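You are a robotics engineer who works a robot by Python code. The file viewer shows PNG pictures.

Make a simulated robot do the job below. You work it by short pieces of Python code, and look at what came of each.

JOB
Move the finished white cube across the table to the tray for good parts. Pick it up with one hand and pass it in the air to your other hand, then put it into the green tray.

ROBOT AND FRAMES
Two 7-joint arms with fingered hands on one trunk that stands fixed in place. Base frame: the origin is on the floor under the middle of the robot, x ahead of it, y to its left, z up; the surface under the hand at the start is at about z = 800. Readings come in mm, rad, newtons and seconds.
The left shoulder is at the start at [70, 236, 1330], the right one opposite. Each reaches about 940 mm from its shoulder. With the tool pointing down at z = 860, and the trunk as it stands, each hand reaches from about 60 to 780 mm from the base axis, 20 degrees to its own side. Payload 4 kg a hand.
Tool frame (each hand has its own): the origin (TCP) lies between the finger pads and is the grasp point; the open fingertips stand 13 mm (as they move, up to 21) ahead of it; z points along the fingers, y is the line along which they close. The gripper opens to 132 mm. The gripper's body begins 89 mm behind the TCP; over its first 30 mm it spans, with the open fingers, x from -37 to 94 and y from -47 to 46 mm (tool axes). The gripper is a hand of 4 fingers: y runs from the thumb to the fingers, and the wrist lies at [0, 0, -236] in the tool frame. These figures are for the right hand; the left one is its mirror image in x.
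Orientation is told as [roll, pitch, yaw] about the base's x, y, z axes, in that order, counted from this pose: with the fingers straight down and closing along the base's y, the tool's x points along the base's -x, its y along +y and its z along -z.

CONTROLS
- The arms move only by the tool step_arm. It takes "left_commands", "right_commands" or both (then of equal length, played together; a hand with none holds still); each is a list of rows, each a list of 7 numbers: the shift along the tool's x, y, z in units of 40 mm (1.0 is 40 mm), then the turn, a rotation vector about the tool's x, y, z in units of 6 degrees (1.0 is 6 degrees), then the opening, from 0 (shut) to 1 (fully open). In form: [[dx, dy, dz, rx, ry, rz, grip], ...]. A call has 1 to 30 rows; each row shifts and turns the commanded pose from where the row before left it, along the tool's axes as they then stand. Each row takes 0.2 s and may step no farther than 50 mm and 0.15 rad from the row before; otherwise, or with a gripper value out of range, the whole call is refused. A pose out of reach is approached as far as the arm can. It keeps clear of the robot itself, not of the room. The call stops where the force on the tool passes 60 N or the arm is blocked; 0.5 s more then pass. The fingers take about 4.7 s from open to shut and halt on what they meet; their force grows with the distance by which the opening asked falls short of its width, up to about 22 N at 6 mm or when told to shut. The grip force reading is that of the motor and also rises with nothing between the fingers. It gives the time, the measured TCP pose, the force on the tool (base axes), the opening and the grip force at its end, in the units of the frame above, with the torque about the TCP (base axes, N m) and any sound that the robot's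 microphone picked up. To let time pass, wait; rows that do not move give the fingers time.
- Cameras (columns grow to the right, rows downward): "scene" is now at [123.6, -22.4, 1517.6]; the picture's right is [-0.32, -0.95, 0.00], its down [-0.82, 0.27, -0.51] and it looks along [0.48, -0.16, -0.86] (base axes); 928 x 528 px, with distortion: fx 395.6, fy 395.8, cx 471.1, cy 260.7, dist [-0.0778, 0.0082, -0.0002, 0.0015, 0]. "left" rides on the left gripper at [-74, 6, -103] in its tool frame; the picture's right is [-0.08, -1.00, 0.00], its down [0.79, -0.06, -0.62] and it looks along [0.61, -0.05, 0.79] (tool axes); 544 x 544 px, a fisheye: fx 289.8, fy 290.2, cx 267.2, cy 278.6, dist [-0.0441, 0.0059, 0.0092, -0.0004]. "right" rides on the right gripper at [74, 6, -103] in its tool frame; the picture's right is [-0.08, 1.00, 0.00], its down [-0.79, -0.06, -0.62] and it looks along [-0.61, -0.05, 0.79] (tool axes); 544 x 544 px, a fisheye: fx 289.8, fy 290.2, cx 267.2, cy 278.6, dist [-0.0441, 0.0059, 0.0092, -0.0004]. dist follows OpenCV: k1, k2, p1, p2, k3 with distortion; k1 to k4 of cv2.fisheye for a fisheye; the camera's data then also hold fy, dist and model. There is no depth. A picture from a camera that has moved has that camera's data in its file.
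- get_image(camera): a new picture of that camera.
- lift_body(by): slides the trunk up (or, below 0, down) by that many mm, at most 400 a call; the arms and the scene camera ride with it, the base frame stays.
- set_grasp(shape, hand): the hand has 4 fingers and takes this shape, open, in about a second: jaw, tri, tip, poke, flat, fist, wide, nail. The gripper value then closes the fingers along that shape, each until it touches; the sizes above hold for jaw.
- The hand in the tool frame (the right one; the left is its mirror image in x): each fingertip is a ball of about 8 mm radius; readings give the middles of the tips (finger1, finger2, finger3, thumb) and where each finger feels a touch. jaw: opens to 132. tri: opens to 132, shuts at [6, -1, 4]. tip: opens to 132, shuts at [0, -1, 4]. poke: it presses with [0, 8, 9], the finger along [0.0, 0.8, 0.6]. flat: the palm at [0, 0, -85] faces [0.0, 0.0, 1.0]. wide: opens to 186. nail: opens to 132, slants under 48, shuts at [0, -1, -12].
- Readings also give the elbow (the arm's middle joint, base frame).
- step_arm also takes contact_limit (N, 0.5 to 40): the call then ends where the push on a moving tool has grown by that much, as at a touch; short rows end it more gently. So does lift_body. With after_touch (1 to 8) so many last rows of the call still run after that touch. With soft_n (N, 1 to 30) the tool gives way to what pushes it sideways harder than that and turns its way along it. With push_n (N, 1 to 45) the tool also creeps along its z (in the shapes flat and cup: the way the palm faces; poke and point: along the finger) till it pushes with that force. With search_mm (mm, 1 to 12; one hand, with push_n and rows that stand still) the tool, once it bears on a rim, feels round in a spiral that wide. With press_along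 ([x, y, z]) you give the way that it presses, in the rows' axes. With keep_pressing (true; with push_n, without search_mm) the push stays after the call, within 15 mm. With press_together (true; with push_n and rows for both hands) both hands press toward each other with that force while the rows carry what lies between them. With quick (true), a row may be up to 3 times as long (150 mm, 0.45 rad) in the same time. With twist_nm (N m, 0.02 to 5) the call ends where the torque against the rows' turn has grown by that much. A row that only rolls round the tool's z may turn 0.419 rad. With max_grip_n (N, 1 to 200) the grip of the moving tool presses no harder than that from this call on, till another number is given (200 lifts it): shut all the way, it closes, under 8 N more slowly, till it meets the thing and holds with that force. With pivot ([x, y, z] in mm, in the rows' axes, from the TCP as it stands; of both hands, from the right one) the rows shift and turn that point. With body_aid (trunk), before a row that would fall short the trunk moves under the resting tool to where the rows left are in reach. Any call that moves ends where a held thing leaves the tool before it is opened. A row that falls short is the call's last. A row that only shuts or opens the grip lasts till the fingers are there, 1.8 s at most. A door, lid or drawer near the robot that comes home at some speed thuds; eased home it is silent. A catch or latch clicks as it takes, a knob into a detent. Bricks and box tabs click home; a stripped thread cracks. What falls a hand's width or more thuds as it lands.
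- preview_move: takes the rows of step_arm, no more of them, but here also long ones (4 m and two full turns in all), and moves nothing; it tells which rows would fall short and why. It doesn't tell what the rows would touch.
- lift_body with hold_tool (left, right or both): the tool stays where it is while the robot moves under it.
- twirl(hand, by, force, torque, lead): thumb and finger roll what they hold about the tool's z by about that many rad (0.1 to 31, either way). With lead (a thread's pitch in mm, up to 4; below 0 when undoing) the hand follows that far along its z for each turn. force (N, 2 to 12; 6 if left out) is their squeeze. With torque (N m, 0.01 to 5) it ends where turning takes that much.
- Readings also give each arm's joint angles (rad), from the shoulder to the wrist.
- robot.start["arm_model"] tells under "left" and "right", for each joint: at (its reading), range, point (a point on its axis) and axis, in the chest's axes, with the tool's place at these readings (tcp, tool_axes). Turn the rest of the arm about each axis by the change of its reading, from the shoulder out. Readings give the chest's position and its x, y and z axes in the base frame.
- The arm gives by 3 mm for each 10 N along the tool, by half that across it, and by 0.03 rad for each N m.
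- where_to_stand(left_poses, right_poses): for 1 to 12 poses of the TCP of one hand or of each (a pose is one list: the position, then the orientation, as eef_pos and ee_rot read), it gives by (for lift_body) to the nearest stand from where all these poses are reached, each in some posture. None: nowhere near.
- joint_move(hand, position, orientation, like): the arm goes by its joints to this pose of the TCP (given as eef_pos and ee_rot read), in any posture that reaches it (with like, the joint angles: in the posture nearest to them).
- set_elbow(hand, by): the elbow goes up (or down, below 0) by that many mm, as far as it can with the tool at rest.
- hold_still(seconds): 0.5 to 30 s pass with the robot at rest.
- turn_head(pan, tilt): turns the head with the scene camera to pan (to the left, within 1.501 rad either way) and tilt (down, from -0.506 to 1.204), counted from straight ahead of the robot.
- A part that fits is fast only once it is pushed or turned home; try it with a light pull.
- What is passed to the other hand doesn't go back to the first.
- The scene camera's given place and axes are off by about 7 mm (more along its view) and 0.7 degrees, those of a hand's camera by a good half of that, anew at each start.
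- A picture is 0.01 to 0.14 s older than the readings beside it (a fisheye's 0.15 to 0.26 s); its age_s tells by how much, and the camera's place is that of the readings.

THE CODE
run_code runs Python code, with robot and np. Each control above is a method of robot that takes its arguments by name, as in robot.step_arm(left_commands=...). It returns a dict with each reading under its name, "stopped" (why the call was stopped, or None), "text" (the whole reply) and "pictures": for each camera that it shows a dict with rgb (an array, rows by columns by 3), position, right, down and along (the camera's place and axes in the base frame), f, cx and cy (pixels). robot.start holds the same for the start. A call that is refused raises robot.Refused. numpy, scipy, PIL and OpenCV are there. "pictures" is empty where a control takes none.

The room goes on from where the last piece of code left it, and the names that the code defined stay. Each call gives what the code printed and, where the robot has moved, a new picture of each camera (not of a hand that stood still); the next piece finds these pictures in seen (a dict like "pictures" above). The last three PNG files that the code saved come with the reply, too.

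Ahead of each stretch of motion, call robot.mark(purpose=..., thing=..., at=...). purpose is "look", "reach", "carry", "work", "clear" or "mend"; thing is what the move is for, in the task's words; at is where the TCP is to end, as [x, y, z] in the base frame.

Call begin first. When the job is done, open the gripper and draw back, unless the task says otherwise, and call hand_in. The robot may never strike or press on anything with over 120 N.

Request:
begin()

```text
The code runs in /workdir/runs/start0.
clock: 0.0
left_eef_pos: [606.3, 313.4, 1125.4]
left_ee_rot: [0.0, 0.0, -0.001]
left_contact_force: [0.3, -0.2, 0.1]
left_torque: [0.02, 0.0, 0.0]
left_grip_width: 132.0
left_finger_force: 0.1
left_shape: jaw
left_fingertips: [[-22.7, 74.3, 5.3], [0.5, 73.8, 4.5], [22.6, 73.5, 5.9], [0.0, -76.5, 4.3]]
left_joint angles: [2.07, 0.646, -2.101, 1.379, -1.436, 0.422, -2.485]
left_elbow: [331.0, 424.0, 1453.6]
right_eef_pos: [481.4, -226.8, 1120.0]
right_ee_rot: [-0.001, 0.0, -0.002]
right_contact_force: [0.1, -0.6, 0.5]
right_torque: [0.01, 0.0, 0.01]
right_grip_width: 131.9
right_finger_force: 0.0
right_shape: jaw
right_fingertips: [[22.4, 73.6, 5.4], [0.2, 73.7, 5.3], [-23.0, 74.5, 4.7], [0.1, -75.4, 3.9]]
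right_joint angles: [-0.677, 2.553, 0.686, 2.051, -0.983, 0.496, 1.285]
right_elbow: [279.4, -412.6, 1548.5]
trunk travel left (down, up): [-809.0, 131.0]
chest position: [4.9, -0.1, 1330.7]
chest axes: [[1.0, -0.0002, -0.0038], [0.0002, 1.0, -0.0002], [0.0038, 0.0002, 1.0]]
head pan, tilt: [-0.323, 1.035]
at 0 s; pictures: scene, right, left
```

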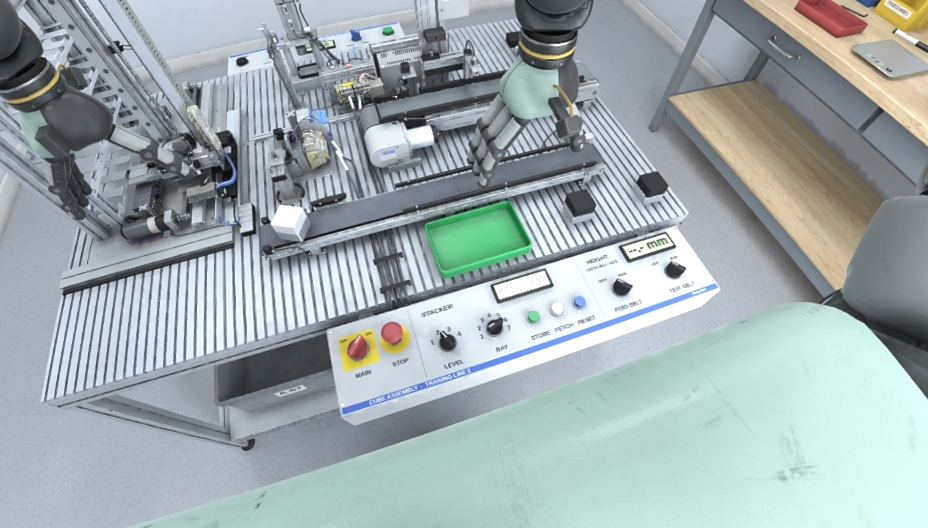

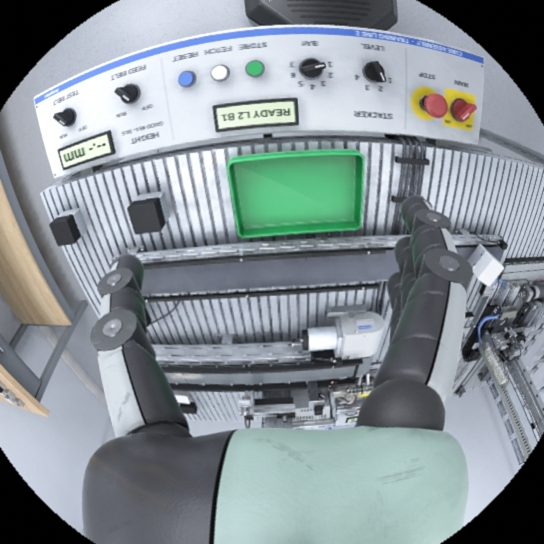

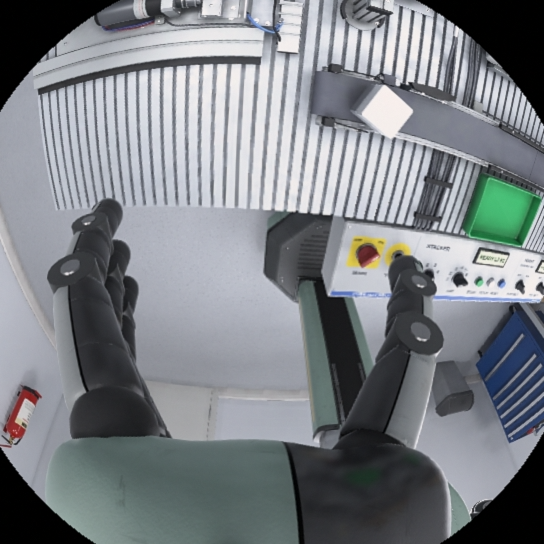

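```python
from PIL import Image
import cv2, json
S=robot.start
print([k for k in S.keys()])
P=S['pictures']
for c in P:
    print(c,{k:v for k,v in P[c].items() if k!='rgb'})
print(S['arm_model'])
def crop(p,box,s,name):
    im=Image.fromarray(p['rgb']).crop(box)
    im=im.resize((int(im.width*s),int(im.height*s)),Image.BICUBIC)
    im.save(name)
crop(P['scene'],(230,170,350,280),8,'a.png')
crop(P['left'],(330,60,450,160),8,'b.png')
crop(P['scene'],(0,0,464,300),3,'c.png')
```

```text
['stopped', 'text', 'clock', 'left_eef_pos', 'left_ee_rot', 'left_contact_force', 'left_torque', 'left_grip_width', 'left_finger_force', 'left_shape', 'left_fingertips', 'left_joint angles', 'left_elbow', 'right_eef_pos', 'right_ee_rot', 'right_contact_force', 'right_torque', 'right_grip_width', 'right_finger_force', 'right_shape', 'right_fingertips', 'right_joint angles', 'right_elbow', 'trunk travel left (down, up)', 'chest position', 'chest axes', 'head pan, tilt', 'pictures', 'arm_model']
scene {'position': array([ 123.6,  -22.4, 1517.6]), 'right': array([-0.318 , -0.9481,  0.0014]), 'down': array([-0.8173,  0.2733, -0.5072]), 'along': array([ 0.4805, -0.1624, -0.8618]), 'f': 395.6, 'cx': 471.1, 'cy': 260.7, 'fy': 395.8, 'dist': array([-0.0778,  0.0082, -0.0002,  0.0015,  0.    ]), 'model': 'radial', 'age_s': 0.034}
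right {'position': array([ 407.5, -220.5, 1222.4]), 'right': array([7.650e-02, 9.971e-01, 1.000e-04]), 'down': array([ 0.7851, -0.0603,  0.6164]), 'along': array([ 0.6146, -0.0471, -0.7875]), 'f': 289.8, 'cx': 267.2, 'cy': 278.6, 'fy': 290.2, 'dist': array([-0.0441,  0.0059,  0.0092, -0.0004]), 'model': 'fisheye', 'age_s': 0.236}
left {'position': array([ 680.9,  320.5, 1229. ]), 'right': array([ 7.69e-02, -9.97e-01, -8.00e-04]), 'down': array([-0.7849, -0.0611,  0.6167]), 'along': array([-0.615 , -0.0468, -0.7872]), 'f': 289.8, 'cx': 267.2, 'cy': 278.6, 'fy': 290.2, 'dist': array([-0.0441,  0.0059,  0.0092, -0.0004]), 'model': 'fisheye', 'age_s': 0.191}
{'left': {'at': [2.06996, 0.64664, -2.10103, 1.37898, -1.43658, 0.42237, -2.48535], 'range': [[-1.15192, 2.96706], [-0.40143, 2.56563], [-2.56563, 2.56563], [0.03491, 2.51327], [-1.46608, 1.46608], [-2.00713, 2.00713], [-3.00197, 3.00197]], 'point': [[65.0, 162.0, 0.6], [65.0, 235.2, 0.6], [137.9, 298.0, 40.7], [329.8, 422.8, 128.2], [576.8, 288.3, 108.8], [597.0, 313.8, 37.4], [597.5, 313.9, -17.6]], 'axis': [[0.0, -1.0, -0.0002], [-0.4821, -0.0002, 0.8761], [-0.6993, -0.6024, -0.3849], [0.149, 0.4038, -0.9026], [-0.5531, -0.7226, -0.4146], [-0.7923, 0.61, -0.0061], [-0.008, -0.0003, 1.0]], 'slides': [False, False, False, False, False, False, False], 'tcp': [598.9, 313.9, -198.9], 'tool_axes': [[-1.0, -0.0001, -0.008], [-0.0001, 1.0, 0.0003], [0.008, 0.0003, -1.0]]}, 'right': {'at': [-0.67789, 2.55429, 0.68626, 2.05094, -0.9821, 0.49498, 1.28543], 'range': [[-1.15192, 2.96706], [-0.40143, 2.56563], [-2.56563, 2.56563], [0.03491, 2.51327], [-1.46608, 1.46608], [-2.00713, 2.00713], [-3.00197, 3.00197]], 'point': [[65.0, -162.6, 0.5], [65.0, -235.8, 0.5], [119.1, -293.6, 68.2], [271.3, -411.8, 219.8], [435.1, -216.8, 99.0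], [471.4, -227.2, 30.1], [471.7, -227.2, -24.9]], 'axis': [[0.0, -1.0, -0.0002], [-0.7813, -0.0001, 0.6241], [0.5195, -0.5543, 0.6502], [-0.2275, 0.6438, 0.7306], [0.8412, -0.248, 0.4805], [0.2817, 0.9595, 0.0022], [0.0067, 0.0003, -1.0]], 'slides': [False, False, False, False, False, False, False], 'tcp': [472.9, -227.2, -206.2], 'tool_axes': [[-1.0, 0.0001, -0.0067], [0.0001, 1.0, 0.0003], [0.0067, 0.0003, -1.0]]}}
at 0 s; pictures: a.png, b.png, c.png
```

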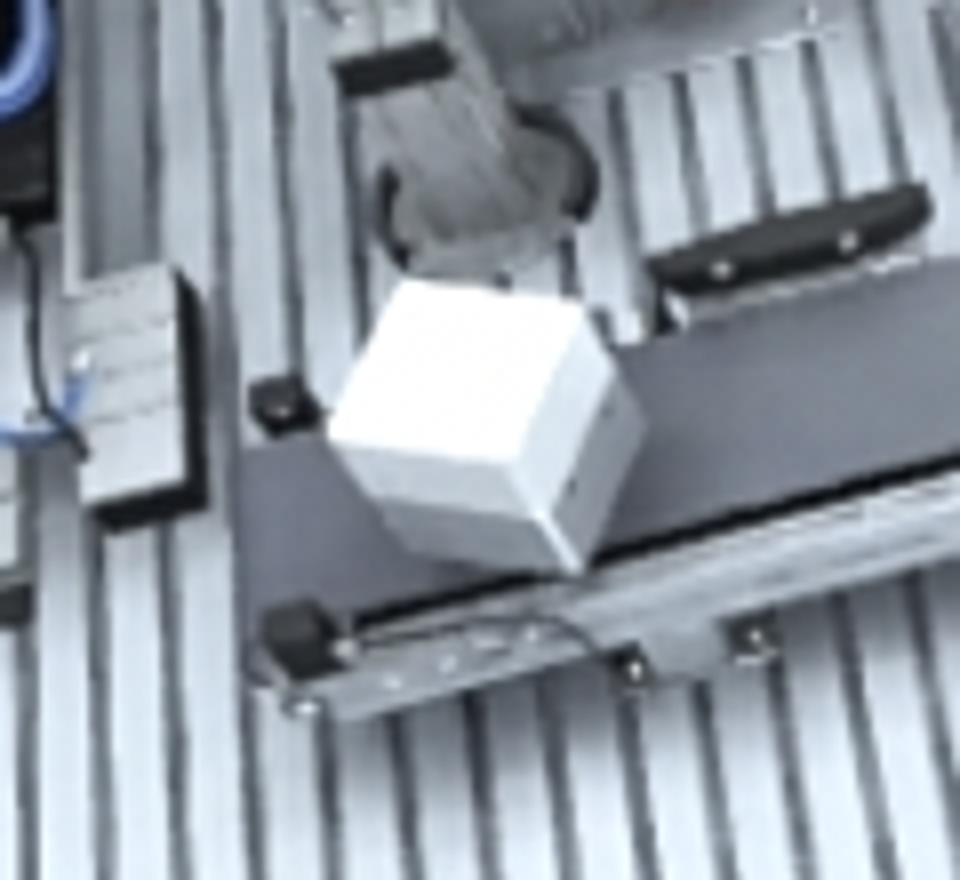

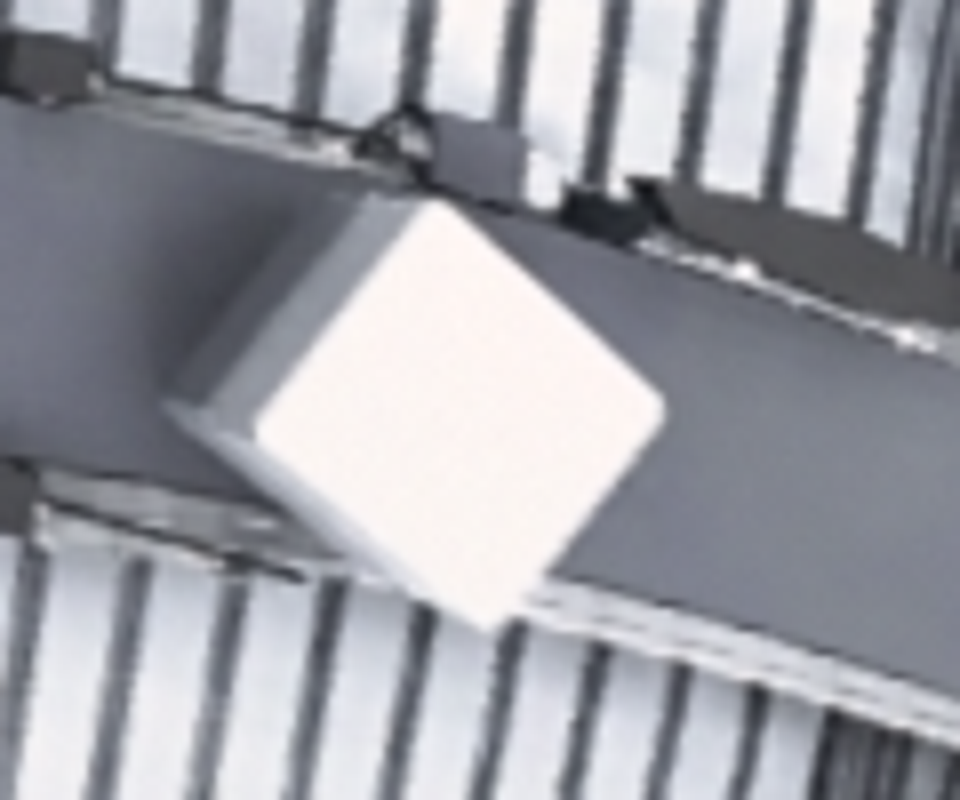

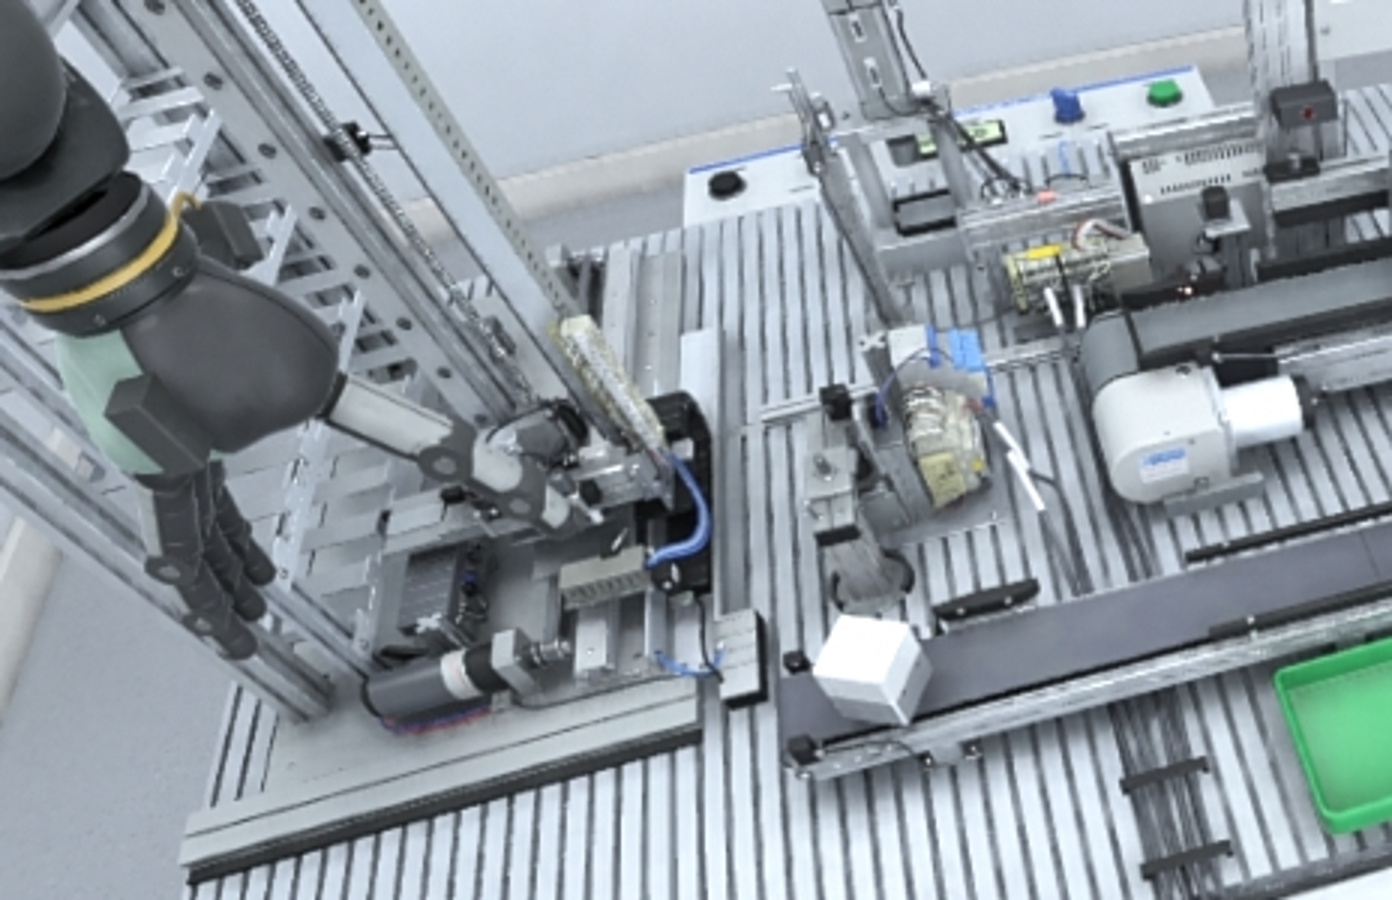

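```python
def ray(p,u,v):
    K=np.array([[p['f'],0,p['cx']],[0,p['fy'],p['cy']],[0,0,1.]])
    pt=np.array([[[u,v]]],float)
    if p['model']=='fisheye':
        n=cv2.fisheye.undistortPoints(pt,K,np.array(p['dist'],float))[0,0]
    else:
        n=cv2.undistortPointsIter(pt,K,np.array(p['dist'],float),None,None,(3,100,1e-9))[0,0]
    d=n[0]*p['right']+n[1]*p['down']+p['along']
    return np.array(p['position'],float),d/np.linalg.norm(d)
def proj(p,X):
    X=np.atleast_2d(np.array(X,float))-p['position']
    c=np.stack([X@p['right'],X@p['down'],X@p['along']],1)
    k=p['dist']
    if p['model']=='fisheye':
        r=np.hypot(c[:,0],c[:,1]); th=np.arctan2(r,c[:,2])
        td=th*(1+k[0]*th**2+k[1]*th**4+k[2]*th**6+k[3]*th**8)
        return np.stack([p['cx']+p['f']*td*c[:,0]/r,p['cy']+p['fy']*td*c[:,1]/r],1)
    K=np.array([[p['f'],0,p['cx']],[0,p['fy'],p['cy']],[0,0,1.]])
    return cv2.projectPoints(c,np.zeros(3),np.zeros(3),K,np.array(k,float))[0][:,0]
def tri(*rs):
    A=np.zeros((3,3));b=np.zeros(3)
    for o,d in rs:
        M=np.eye(3)-np.outer(d,d);A+=M;b+=M@o
    X=np.linalg.solve(A,b)
    return X,[round(float(np.linalg.norm(np.cross(X-o,d))),1) for o,d in rs]
def onz(p,u,v,z):
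    o,d=ray(p,u,v);return o+d*(z-o[2])/d[2]
np.set_printoptions(precision=3,suppress=True)
sc=[(403,281),(582,302),(513,462),(328,437)]
lc=[(436,196),(670,408),(490,634),(252,432)]
sc=[(230+u/8-.5,170+v/8-.5) for u,v in sc]; lc=[(330+u/8-.5,60+v/8-.5) for u,v in lc]
T=[]
for a,b in zip(sc,lc):
    X,e=tri(ray(P['scene'],*a),ray(P['left'],*b));T.append(X);print(X,e)
T=np.array(T)
print(T.mean(0),[np.linalg.norm(T[i]-T[i-1]) for i in range(4)],[np.degrees(np.arctan2(*(T[i]-T[i-1])[1::-1])) for i in range(4)])
crop(P['scene'],(410,180,550,290),7,'a.png')
crop(P['right'],(210,135,380,255),6,'b.png')
crop(P['right'],(440,220,530,310),8,'c.png')
```

```text
[712.686 188.529 899.582] [3.3, 3.3]
[690.407 145.012 899.315] [3.4, 3.4]
[646.892 167.16  898.492] [3.7, 3.7]
[669.528 210.623 899.409] [3.3, 3.3]
[679.878 177.831 899.2  ] [np.float64(48.48537204907769), np.float64(48.88913600710928), np.float64(48.83406711961531), np.float64(49.012643895176005)] [np.float64(-27.109467226852324), np.float64(-117.11097766521985), np.float64(153.0248309096448), np.float64(62.489235535312055)]
at 0 s; pictures: a.png, b.png, c.png
```

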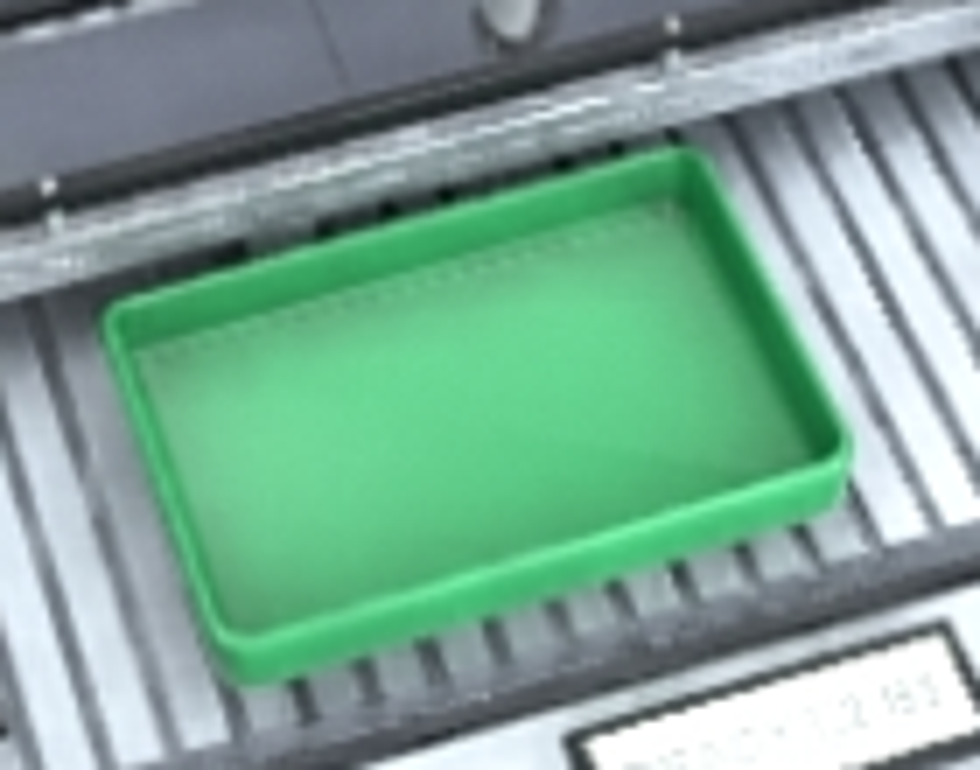

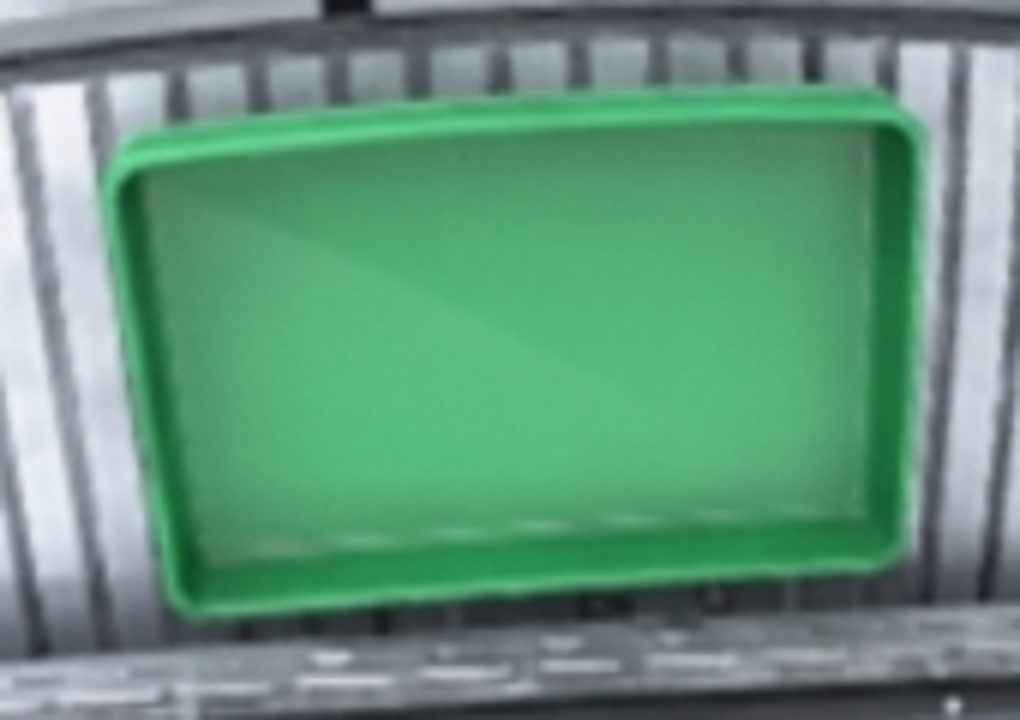

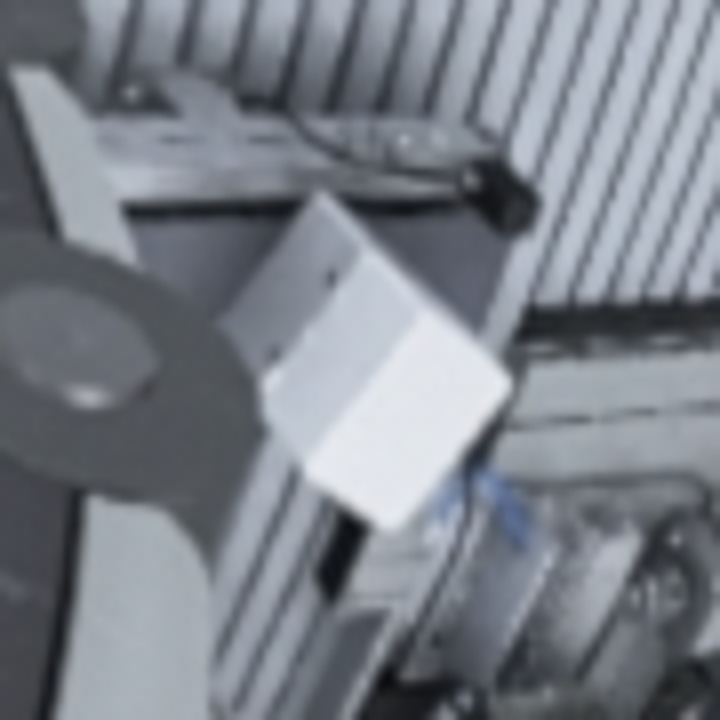

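```python
def cp(o,s,pts): return [(o[0]+u/s-.5,o[1]+v/s-.5) for u,v in pts]
rc=cp((440,220),8,[(388,536),(302,474),(424,308),(516,382)])
for a,b,c in zip(sc,lc,rc):
    print(tri(ray(P['scene'],*a),ray(P['left'],*b),ray(P['right'],*c)), tri(ray(P['left'],*b),ray(P['right'],*c)))
sb=cp((230,170),8,[(578,574)])[0]; rb=cp((440,220),8,[(320,190)])[0]
print('bottom',tri(ray(P['scene'],*sb),ray(P['right'],*rb)))
st=cp((410,180),7,[(102,308),(698,142),(853,455),(226,650)])
rt=cp((210,135),6,[(905,566),(178,618),(106,168),(922,112)])
for a,b in zip(st,rt): print('tray',tri(ray(P['scene'],*a),ray(P['right'],*b)))
sf=cp((410,180),7,[(680,198)]); rf=cp((210,135),6,[(205,568)])
print('floor',tri(ray(P['scene'],*sf[0]),ray(P['right'],*rf[0])))
crop(P['left'],(200,0,544,300),4,'a.png')
crop(P['right'],(340,180,544,480),4,'b.png')
crop(P['scene'],(200,60,400,280),5,'c.png')
```

```text
(array([715.74 , 186.644, 893.689]), [4.2, 5.0, 3.8]) (array([714.608, 185.821, 890.673]), [3.6, 3.6])
(array([692.539, 143.078, 894.875]), [3.9, 4.7, 3.2]) (array([691.301, 142.442, 892.251]), [3.3, 3.3])
(array([648.633, 165.373, 893.713]), [4.1, 5.1, 3.4]) (array([647.109, 165.084, 890.844]), [3.6, 3.6])
(array([671.124, 209.464, 894.712]), [3.9, 4.4, 2.8]) (array([669.826, 209.588, 891.881]), [2.9, 2.9])
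bottom (array([653.818, 168.097, 840.985]), [2.4, 2.4])
tray (array([629.262, -86.635, 824.548]), [1.0, 1.0])
tray (array([ 627.519, -281.203,  832.415]), [0.3, 0.3])
tray (array([ 508.192, -284.895,  823.288]), [0.3, 0.3])
tray (array([503.62 , -89.391, 822.201]), [0.7, 0.7])
floor (array([ 625.428, -275.828,  809.017]), [0.7, 0.7])
at 0 s; pictures: a.png, b.png, c.png
```

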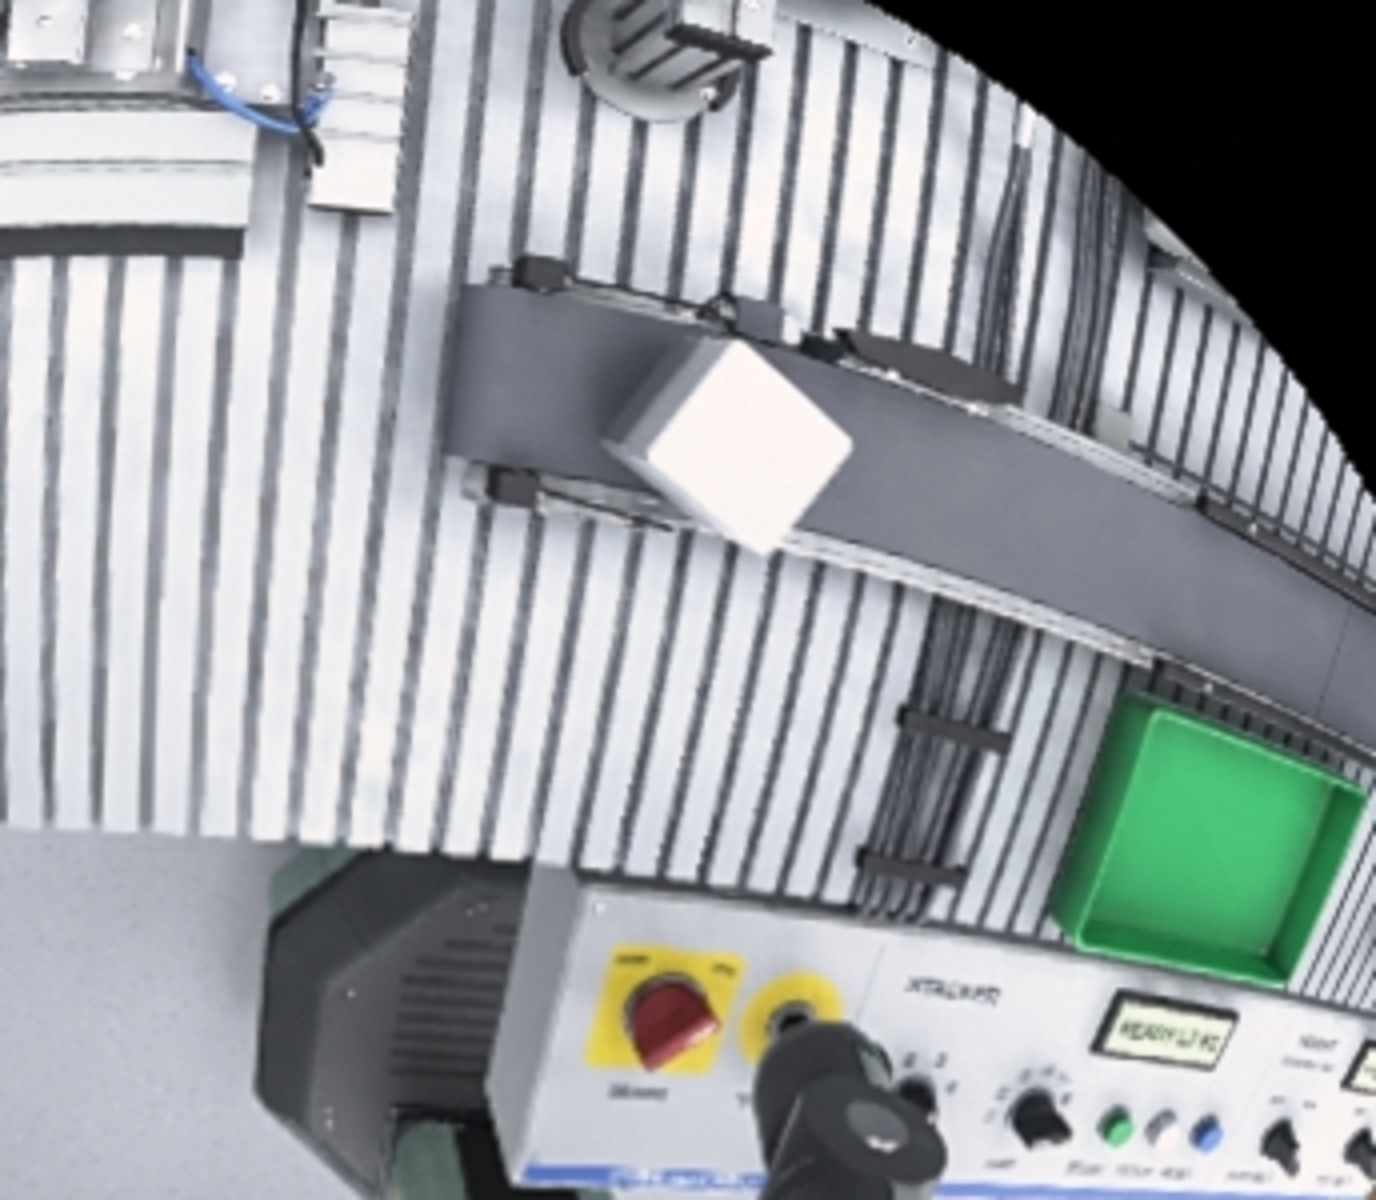

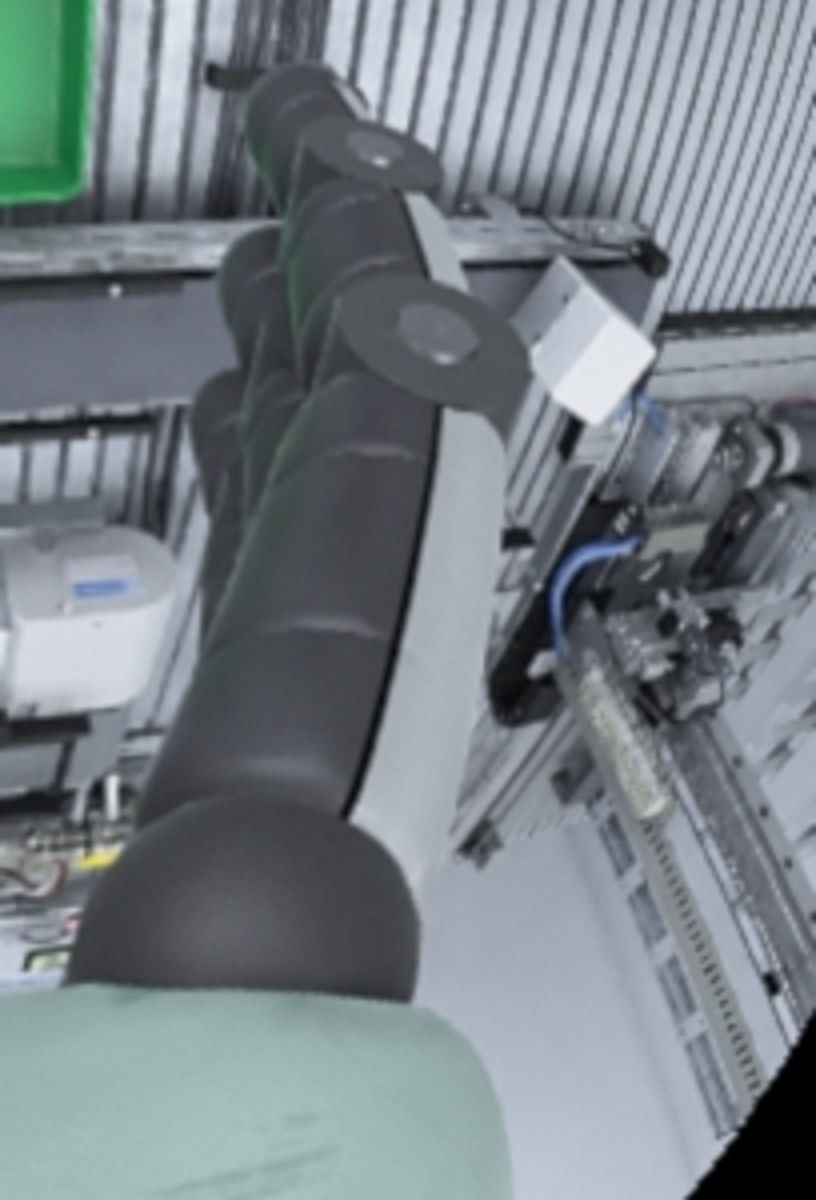

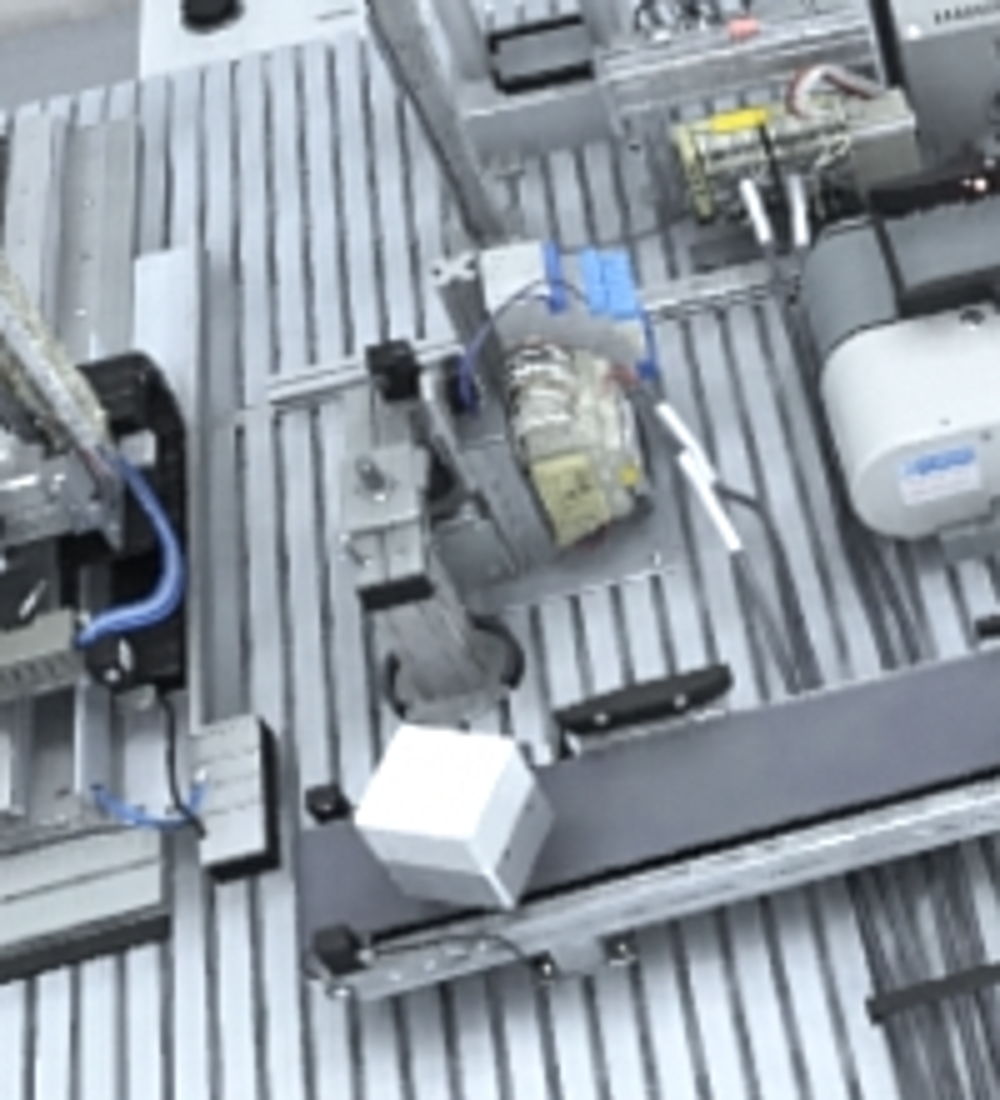

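```python
import time
from scipy.spatial.transform import Rotation as Ro, Slerp
for a,b,n in [((360,598),(668,30),'post'),((432,585),(768,55),'post'),((325,798),(540,272),'sens far'),((337,940),(515,487),'sens near'),((560,712),(840,332),'guide'),((728,668),(1020,395),'guide')]:
    print(n,tri(ray(P['scene'],*cp((200,60),5,[a])[0]),ray(P['left'],*cp((200,0),4,[b])[0])))
R0=np.diag([-1.,1,-1])
def rpy2R(r): return Ro.from_euler('xyz',r).as_matrix()@R0
def R2rpy(R): return Ro.from_matrix(R@R0.T).as_euler('xyz')
def Rz(d): return Ro.from_euler('z',d,degrees=True).as_matrix()
def Rx(d): return Ro.from_euler('x',d,degrees=True).as_matrix()
def Ry(d): return Ro.from_euler('y',d,degrees=True).as_matrix()
def pose(r,h): return np.array(r[h+'_eef_pos'],float),rpy2R(r[h+'_ee_rot'])
def rows_from(p,R,poses,grips):
    out=[]
    for (q,Q),g in zip(poses,grips):
        d=R.T@(q-p)/40; w=np.degrees(Ro.from_matrix(R.T@Q).as_rotvec())/6
        out.append([*map(float,d),*map(float,w),float(g)]);p,R=q,Q
    return out
def bez(pts,t):
    pts=[np.array(x,float) for x in pts]
    while len(pts)>1: pts=[a*(1-t)+b*t for a,b in zip(pts,pts[1:])]
    return pts[0]
def path(p,R,ctrl,Q,n,r0=0,r1=1,ease=True):
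    sl=Slerp([0,1],Ro.from_matrix([R,Q]));out=[]
    ts=np.linspace(0,1,200);B=np.array([bez([p]+list(ctrl),t) for t in ts])
    L=np.r_[0,np.cumsum(np.linalg.norm(np.diff(B,axis=0),axis=1))];L=L/max(L[-1],1e-9)
    for i in range(1,n+1):
        t=i/n
        s=(0.4*t+0.6*(3*t*t-2*t**3)) if ease else t
        u=np.clip((s-r0)/(r1-r0),0,1)
        out.append((bez([p]+list(ctrl),np.interp(s,L,ts)),sl(u).as_matrix()))
    return out
pL,RL=pose(S,'left');pR,RR=pose(S,'right')
for yaw in (-27.1,62.9):
    Q=Rz(yaw)@R0
    ps=path(pL,RL,[[681,176,1080],[681,176,876]],Q,14,0,0.7)
    r=robot.preview_move(left_commands=rows_from(pL,RL,ps,[.7]*14))
    print(yaw,r['text'])
```

```text
post (array([816.538, 211.095, 873.203]), [4.6, 4.6])
post (array([817.903, 179.068, 870.38 ]), [2.9, 2.9])
sens far (array([724.002, 238.554, 857.461]), [4.1, 4.1])
sens near (array([649.3  , 237.87 , 857.545]), [3.9, 3.9])
guide (array([730.796, 135.695, 861.516]), [5.9, 5.9])
guide (array([731.704,  61.253, 861.905]), [4.4, 4.4])
-27.1 every row is in reach
left fingertips at the last pose, as now bent (base frame): [[735.0, 232.0, 873.0], [715.0, 242.0, 873.0], [694.0, 253.0, 873.0], [647.0, 109.0, 873.0]]
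62.9 every row is in reach
left fingertips at the last pose, as now bent (base frame): [[626.0, 231.0, 872.0], [615.0, 210.0, 872.0], [605.0, 190.0, 872.0], [749.0, 142.0, 874.0]]
at 0 s; pictures: scene
```

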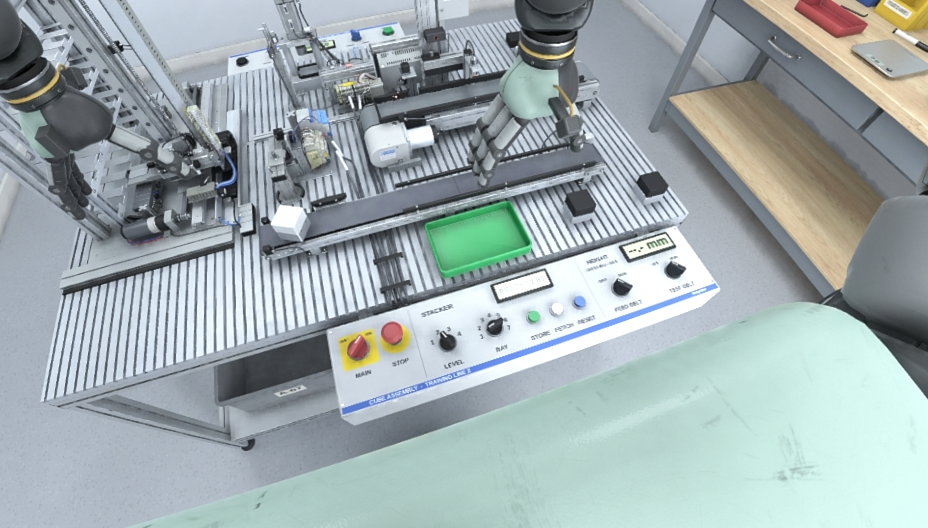

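```python
AM=S['arm_model']
chest=np.array(S['chest position']);CA=np.array(S['chest axes']).T
def fk(h,q):
    m=AM[h];R=np.eye(3);t=np.zeros(3);pts=[]
    for i in range(7):
        a=np.array(m['axis'][i]);p=np.array(m['point'][i])
        pts.append(R@p+t)
        Ri=Ro.from_rotvec(a/np.linalg.norm(a)*(q[i]-m['at'][i])).as_matrix()
        t=R@(p-Ri@p)+t;R=R@Ri
    return CA@(R@np.array(m['tcp'])+t)+chest, CA@R@np.array(m['tool_axes']).T,[CA@x+chest for x in pts]
from scipy.optimize import least_squares
def ik(h,p,R,q0):
    lo,hi=np.array(AM[h]['range']).T
    def f(q):
        a,B,_=fk(h,q);return np.r_[(a-p)/10,Ro.from_matrix(B@R.T).as_rotvec()*30,(q-q0)*.5]
    s=least_squares(f,np.clip(q0,lo+.021,hi-.021),bounds=(lo+.02,hi-.02));return s.x,np.linalg.norm(s.fun[:6])
def follow(h,q,ps):
    w=0
    for p,R in ps: q,e=ik(h,p,R,q);w=max(w,e)
    return q,w
Qg=Rz(-27.1)@R0;pg=np.array([681,176,876.])
ps0=path(pL,RL,[[681,176,1080],pg],Qg,8,0,0.7)
qg,w=follow('left',np.array(S['left_joint angles']),ps0);print('grasp',qg,w,fk('left',qg)[2][3])
for H,psi,tl in [([560,0,1050],0,45),([560,0,1050],0,60),([560,-30,1050],0,90),([560,0,1050],-27,45),([560,0,1050],-15,55),([560,-30,1050],15,70)]:
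    H=np.array(H,float)
    QL=Rz(psi)@Rx(-tl)@R0; QR=Rz(psi)@Rx(90-tl)@Rz(90)@R0
    ps1=path(pg,Qg,[pg+[0,0,150],H],QL,8,0.2,1)
    q,w=follow('left',qg,ps1)
    pre=H-QR[:,2]*90
    pr=path(pR,RR,[pre],QR,8);pr+=path(pre,QR,[H],QR,2)
    q2,w2=follow('right',np.array(S['right_joint angles']),pr)
    pt=np.array([567,-185,830.]);pr2=path(H,QR,[[567,-185,1050],pt],Rz(90+psi)@R0,8,0,.7)
    q3,w3=follow('right',q2,pr2)
    print(H,psi,tl,'zL',QL[:,2],'zR',QR[:,2]);print('  L',q,round(w,2),fk('left',q)[2][3]);print('  R',q2,round(w2,2),fk('right',q2)[2][3]);print('  T',q3,round(w3,2),fk('right',q3)[2][3])
    print('  ',robot.preview_move(left_commands=rows_from(pL,RL,ps0+ps1,[.7]*16))['text'].split('\n')[0])
    print('  ',robot.preview_move(right_commands=rows_from(pR,RR,pr+pr2,[.7]*18))['text'].split('\n')[0])
```

```text
grasp [ 1.533  0.101 -2.293  0.721 -1.013  0.494 -2.836] 0.005256501235627504 [ 416.808  246.597 1297.128]
[ 560.    0. 1050.] 0 45 zL [ 0.    -0.707 -0.707] zR [ 0.     0.707 -0.707]
  L [ 1.494  0.677 -1.625  1.67  -0.795  0.343 -2.051] 0.01 [ 359.38   428.063 1306.905]
  R [-1.132  2.546  0.75   1.827 -0.132  0.414 -0.141] 2.94 [ 350.642 -413.281 1437.45 ]
  T [-1.132  2.546  0.482  1.879 -0.506  0.081 -0.417] 12.26 [ 349.228 -418.936 1431.431]
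   every row is in reach
   right hand would fall short: row 10, 11, 14, 15, 16, 17, 18 (row 10: joint 1, 2 at its end (1 is at the shoulder); short by 23.0 mm and 0.0 rad; another posture of the arm reaches the last pose; with body_aid the robot looks for a place from which the rows are in reach)
[ 560.    0. 1050.] 0 60 zL [ 0.    -0.866 -0.5  ] zR [ 0.     0.5   -0.866]
  L [ 1.308  0.765 -1.532  1.651 -0.608  0.465 -2.148] 0.01 [ 333.269  452.859 1261.529]
  R [-1.132  2.546  0.93   1.865 -0.502  0.343 -0.17 ] 4.82 [ 350.768 -410.153 1442.176]
  T [-1.132  2.546  0.482  1.879 -0.506  0.081 -0.417] 12.26 [ 349.228 -418.936 1431.431]
   every row is in reach
   right hand would fall short: row 9, 10, 11, 12, 13, 14, 15, 16, 17, 18 (row 9: joint 1, 2 at its end (1 is at the shoulder); short by 23.0 mm and 0.0 rad; another posture of the arm reaches the last pose; with body_aid the robot looks for a place from which the rows are in reach)
[ 560.  -30. 1050.] 0 90 zL [ 0. -1. -0.] zR [ 0.  0. -1.]
  L [ 0.883  0.67  -1.25   1.457 -0.355  0.778 -2.309] 0.01 [ 300.888  427.391 1154.168]
  R [-1.132  2.546  1.123  1.933 -1.016  0.223 -0.213] 11.03 [ 350.157 -407.571 1447.6  ]
  T [-1.132  2.546  0.482  1.879 -0.506  0.081 -0.417] 12.26 [ 349.228 -418.936 1431.431]
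   every row is in reach
   right hand would fall short: row 4, 5, 6, 7, 8, 9, 10, 11, 12, 13, 14, 15, 16, 17, 18 (row 4: joint 1, 2, 5 at its end (1 is at the shoulder); short by 33.0 mm and 0.227 rad; another posture of the arm reaches the last pose; with body_aid the robot looks for a place from which the rows are in reach)
[ 560.    0. 1050.] -27 45 zL [-0.321 -0.63  -0.707] zR [ 0.321  0.63  -0.707]
  L [ 1.591  0.412 -1.753  1.236 -1.053  0.794 -2.621] 0.0 [ 400.559  345.935 1332.022]
  R [-1.132  2.546  0.772  2.007 -0.168 -0.06   0.224] 1.0 [ 350.695 -412.856 1438.016]
  T [-1.132  2.546  0.482  1.879 -0.506  0.081  0.055] 12.26 [ 349.229 -418.935 1431.432]
   every row is in reach
   right hand would fall short: row 14, 15, 16, 17, 18 (row 14: joint 1, 2 at its end (1 is at the shoulder); short by 18.0 mm and 0.07 rad; another posture of the arm reaches the last pose; with body_aid the robot looks for a place from which the rows are in reach)
[ 560.    0. 1050.] -15 55 zL [-0.212 -0.791 -0.574] zR [ 0.148  0.554 -0.819]
  L [ 1.428  0.596 -1.592  1.405 -0.867  0.696 -2.407] 0.01 [ 371.897  403.857 1287.032]
  R [-1.132  2.546  0.887  1.923 -0.397  0.177  0.076] 2.77 [ 350.799 -410.835 1441.02 ]
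  T [-1.132  2.546  0.482  1.879 -0.506  0.081 -0.155] 12.26 [ 349.229 -418.936 1431.431]
   every row is in reach
   right hand would fall short: row 10, 11, 12, 13, 14, 15, 16, 17, 18 (row 10: joint 1, 2 at its end (1 is at the shoulder); short by 21.0 mm and 0.0 rad; another posture of the arm reaches the last pose; with body_aid the robot looks for a place from which the rows are in reach)
[ 560.  -30. 1050.] 15 70 zL [ 0.243 -0.908 -0.342] zR [-0.089  0.33  -0.94 ]
  L [ 1.144  0.824 -1.528  1.829 -0.256  0.184 -2.02 ] 0.01 [ 306.239  468.648 1225.154]
  R [-1.132  2.546  1.001  1.829 -0.739  0.415 -0.482] 6.33 [ 350.631 -409.103 1444.144]
  T [-1.132  2.546  0.482  1.879 -0.506  0.081 -0.679] 12.26 [ 349.228 -418.936 1431.431]
   every row is in reach
   right hand would fall short: row 6, 7, 8, 9, 10, 11, 12, 13, 14, 15, 16, 17, 18 (row 6: joint 1, 2 at its end (1 is at the shoulder); short by 5.0 mm and 0.035 rad; another posture of the arm reaches the last pose; with body_aid the robot looks for a place from which the rows are in reach)
at 0 s; pictures: scene
```

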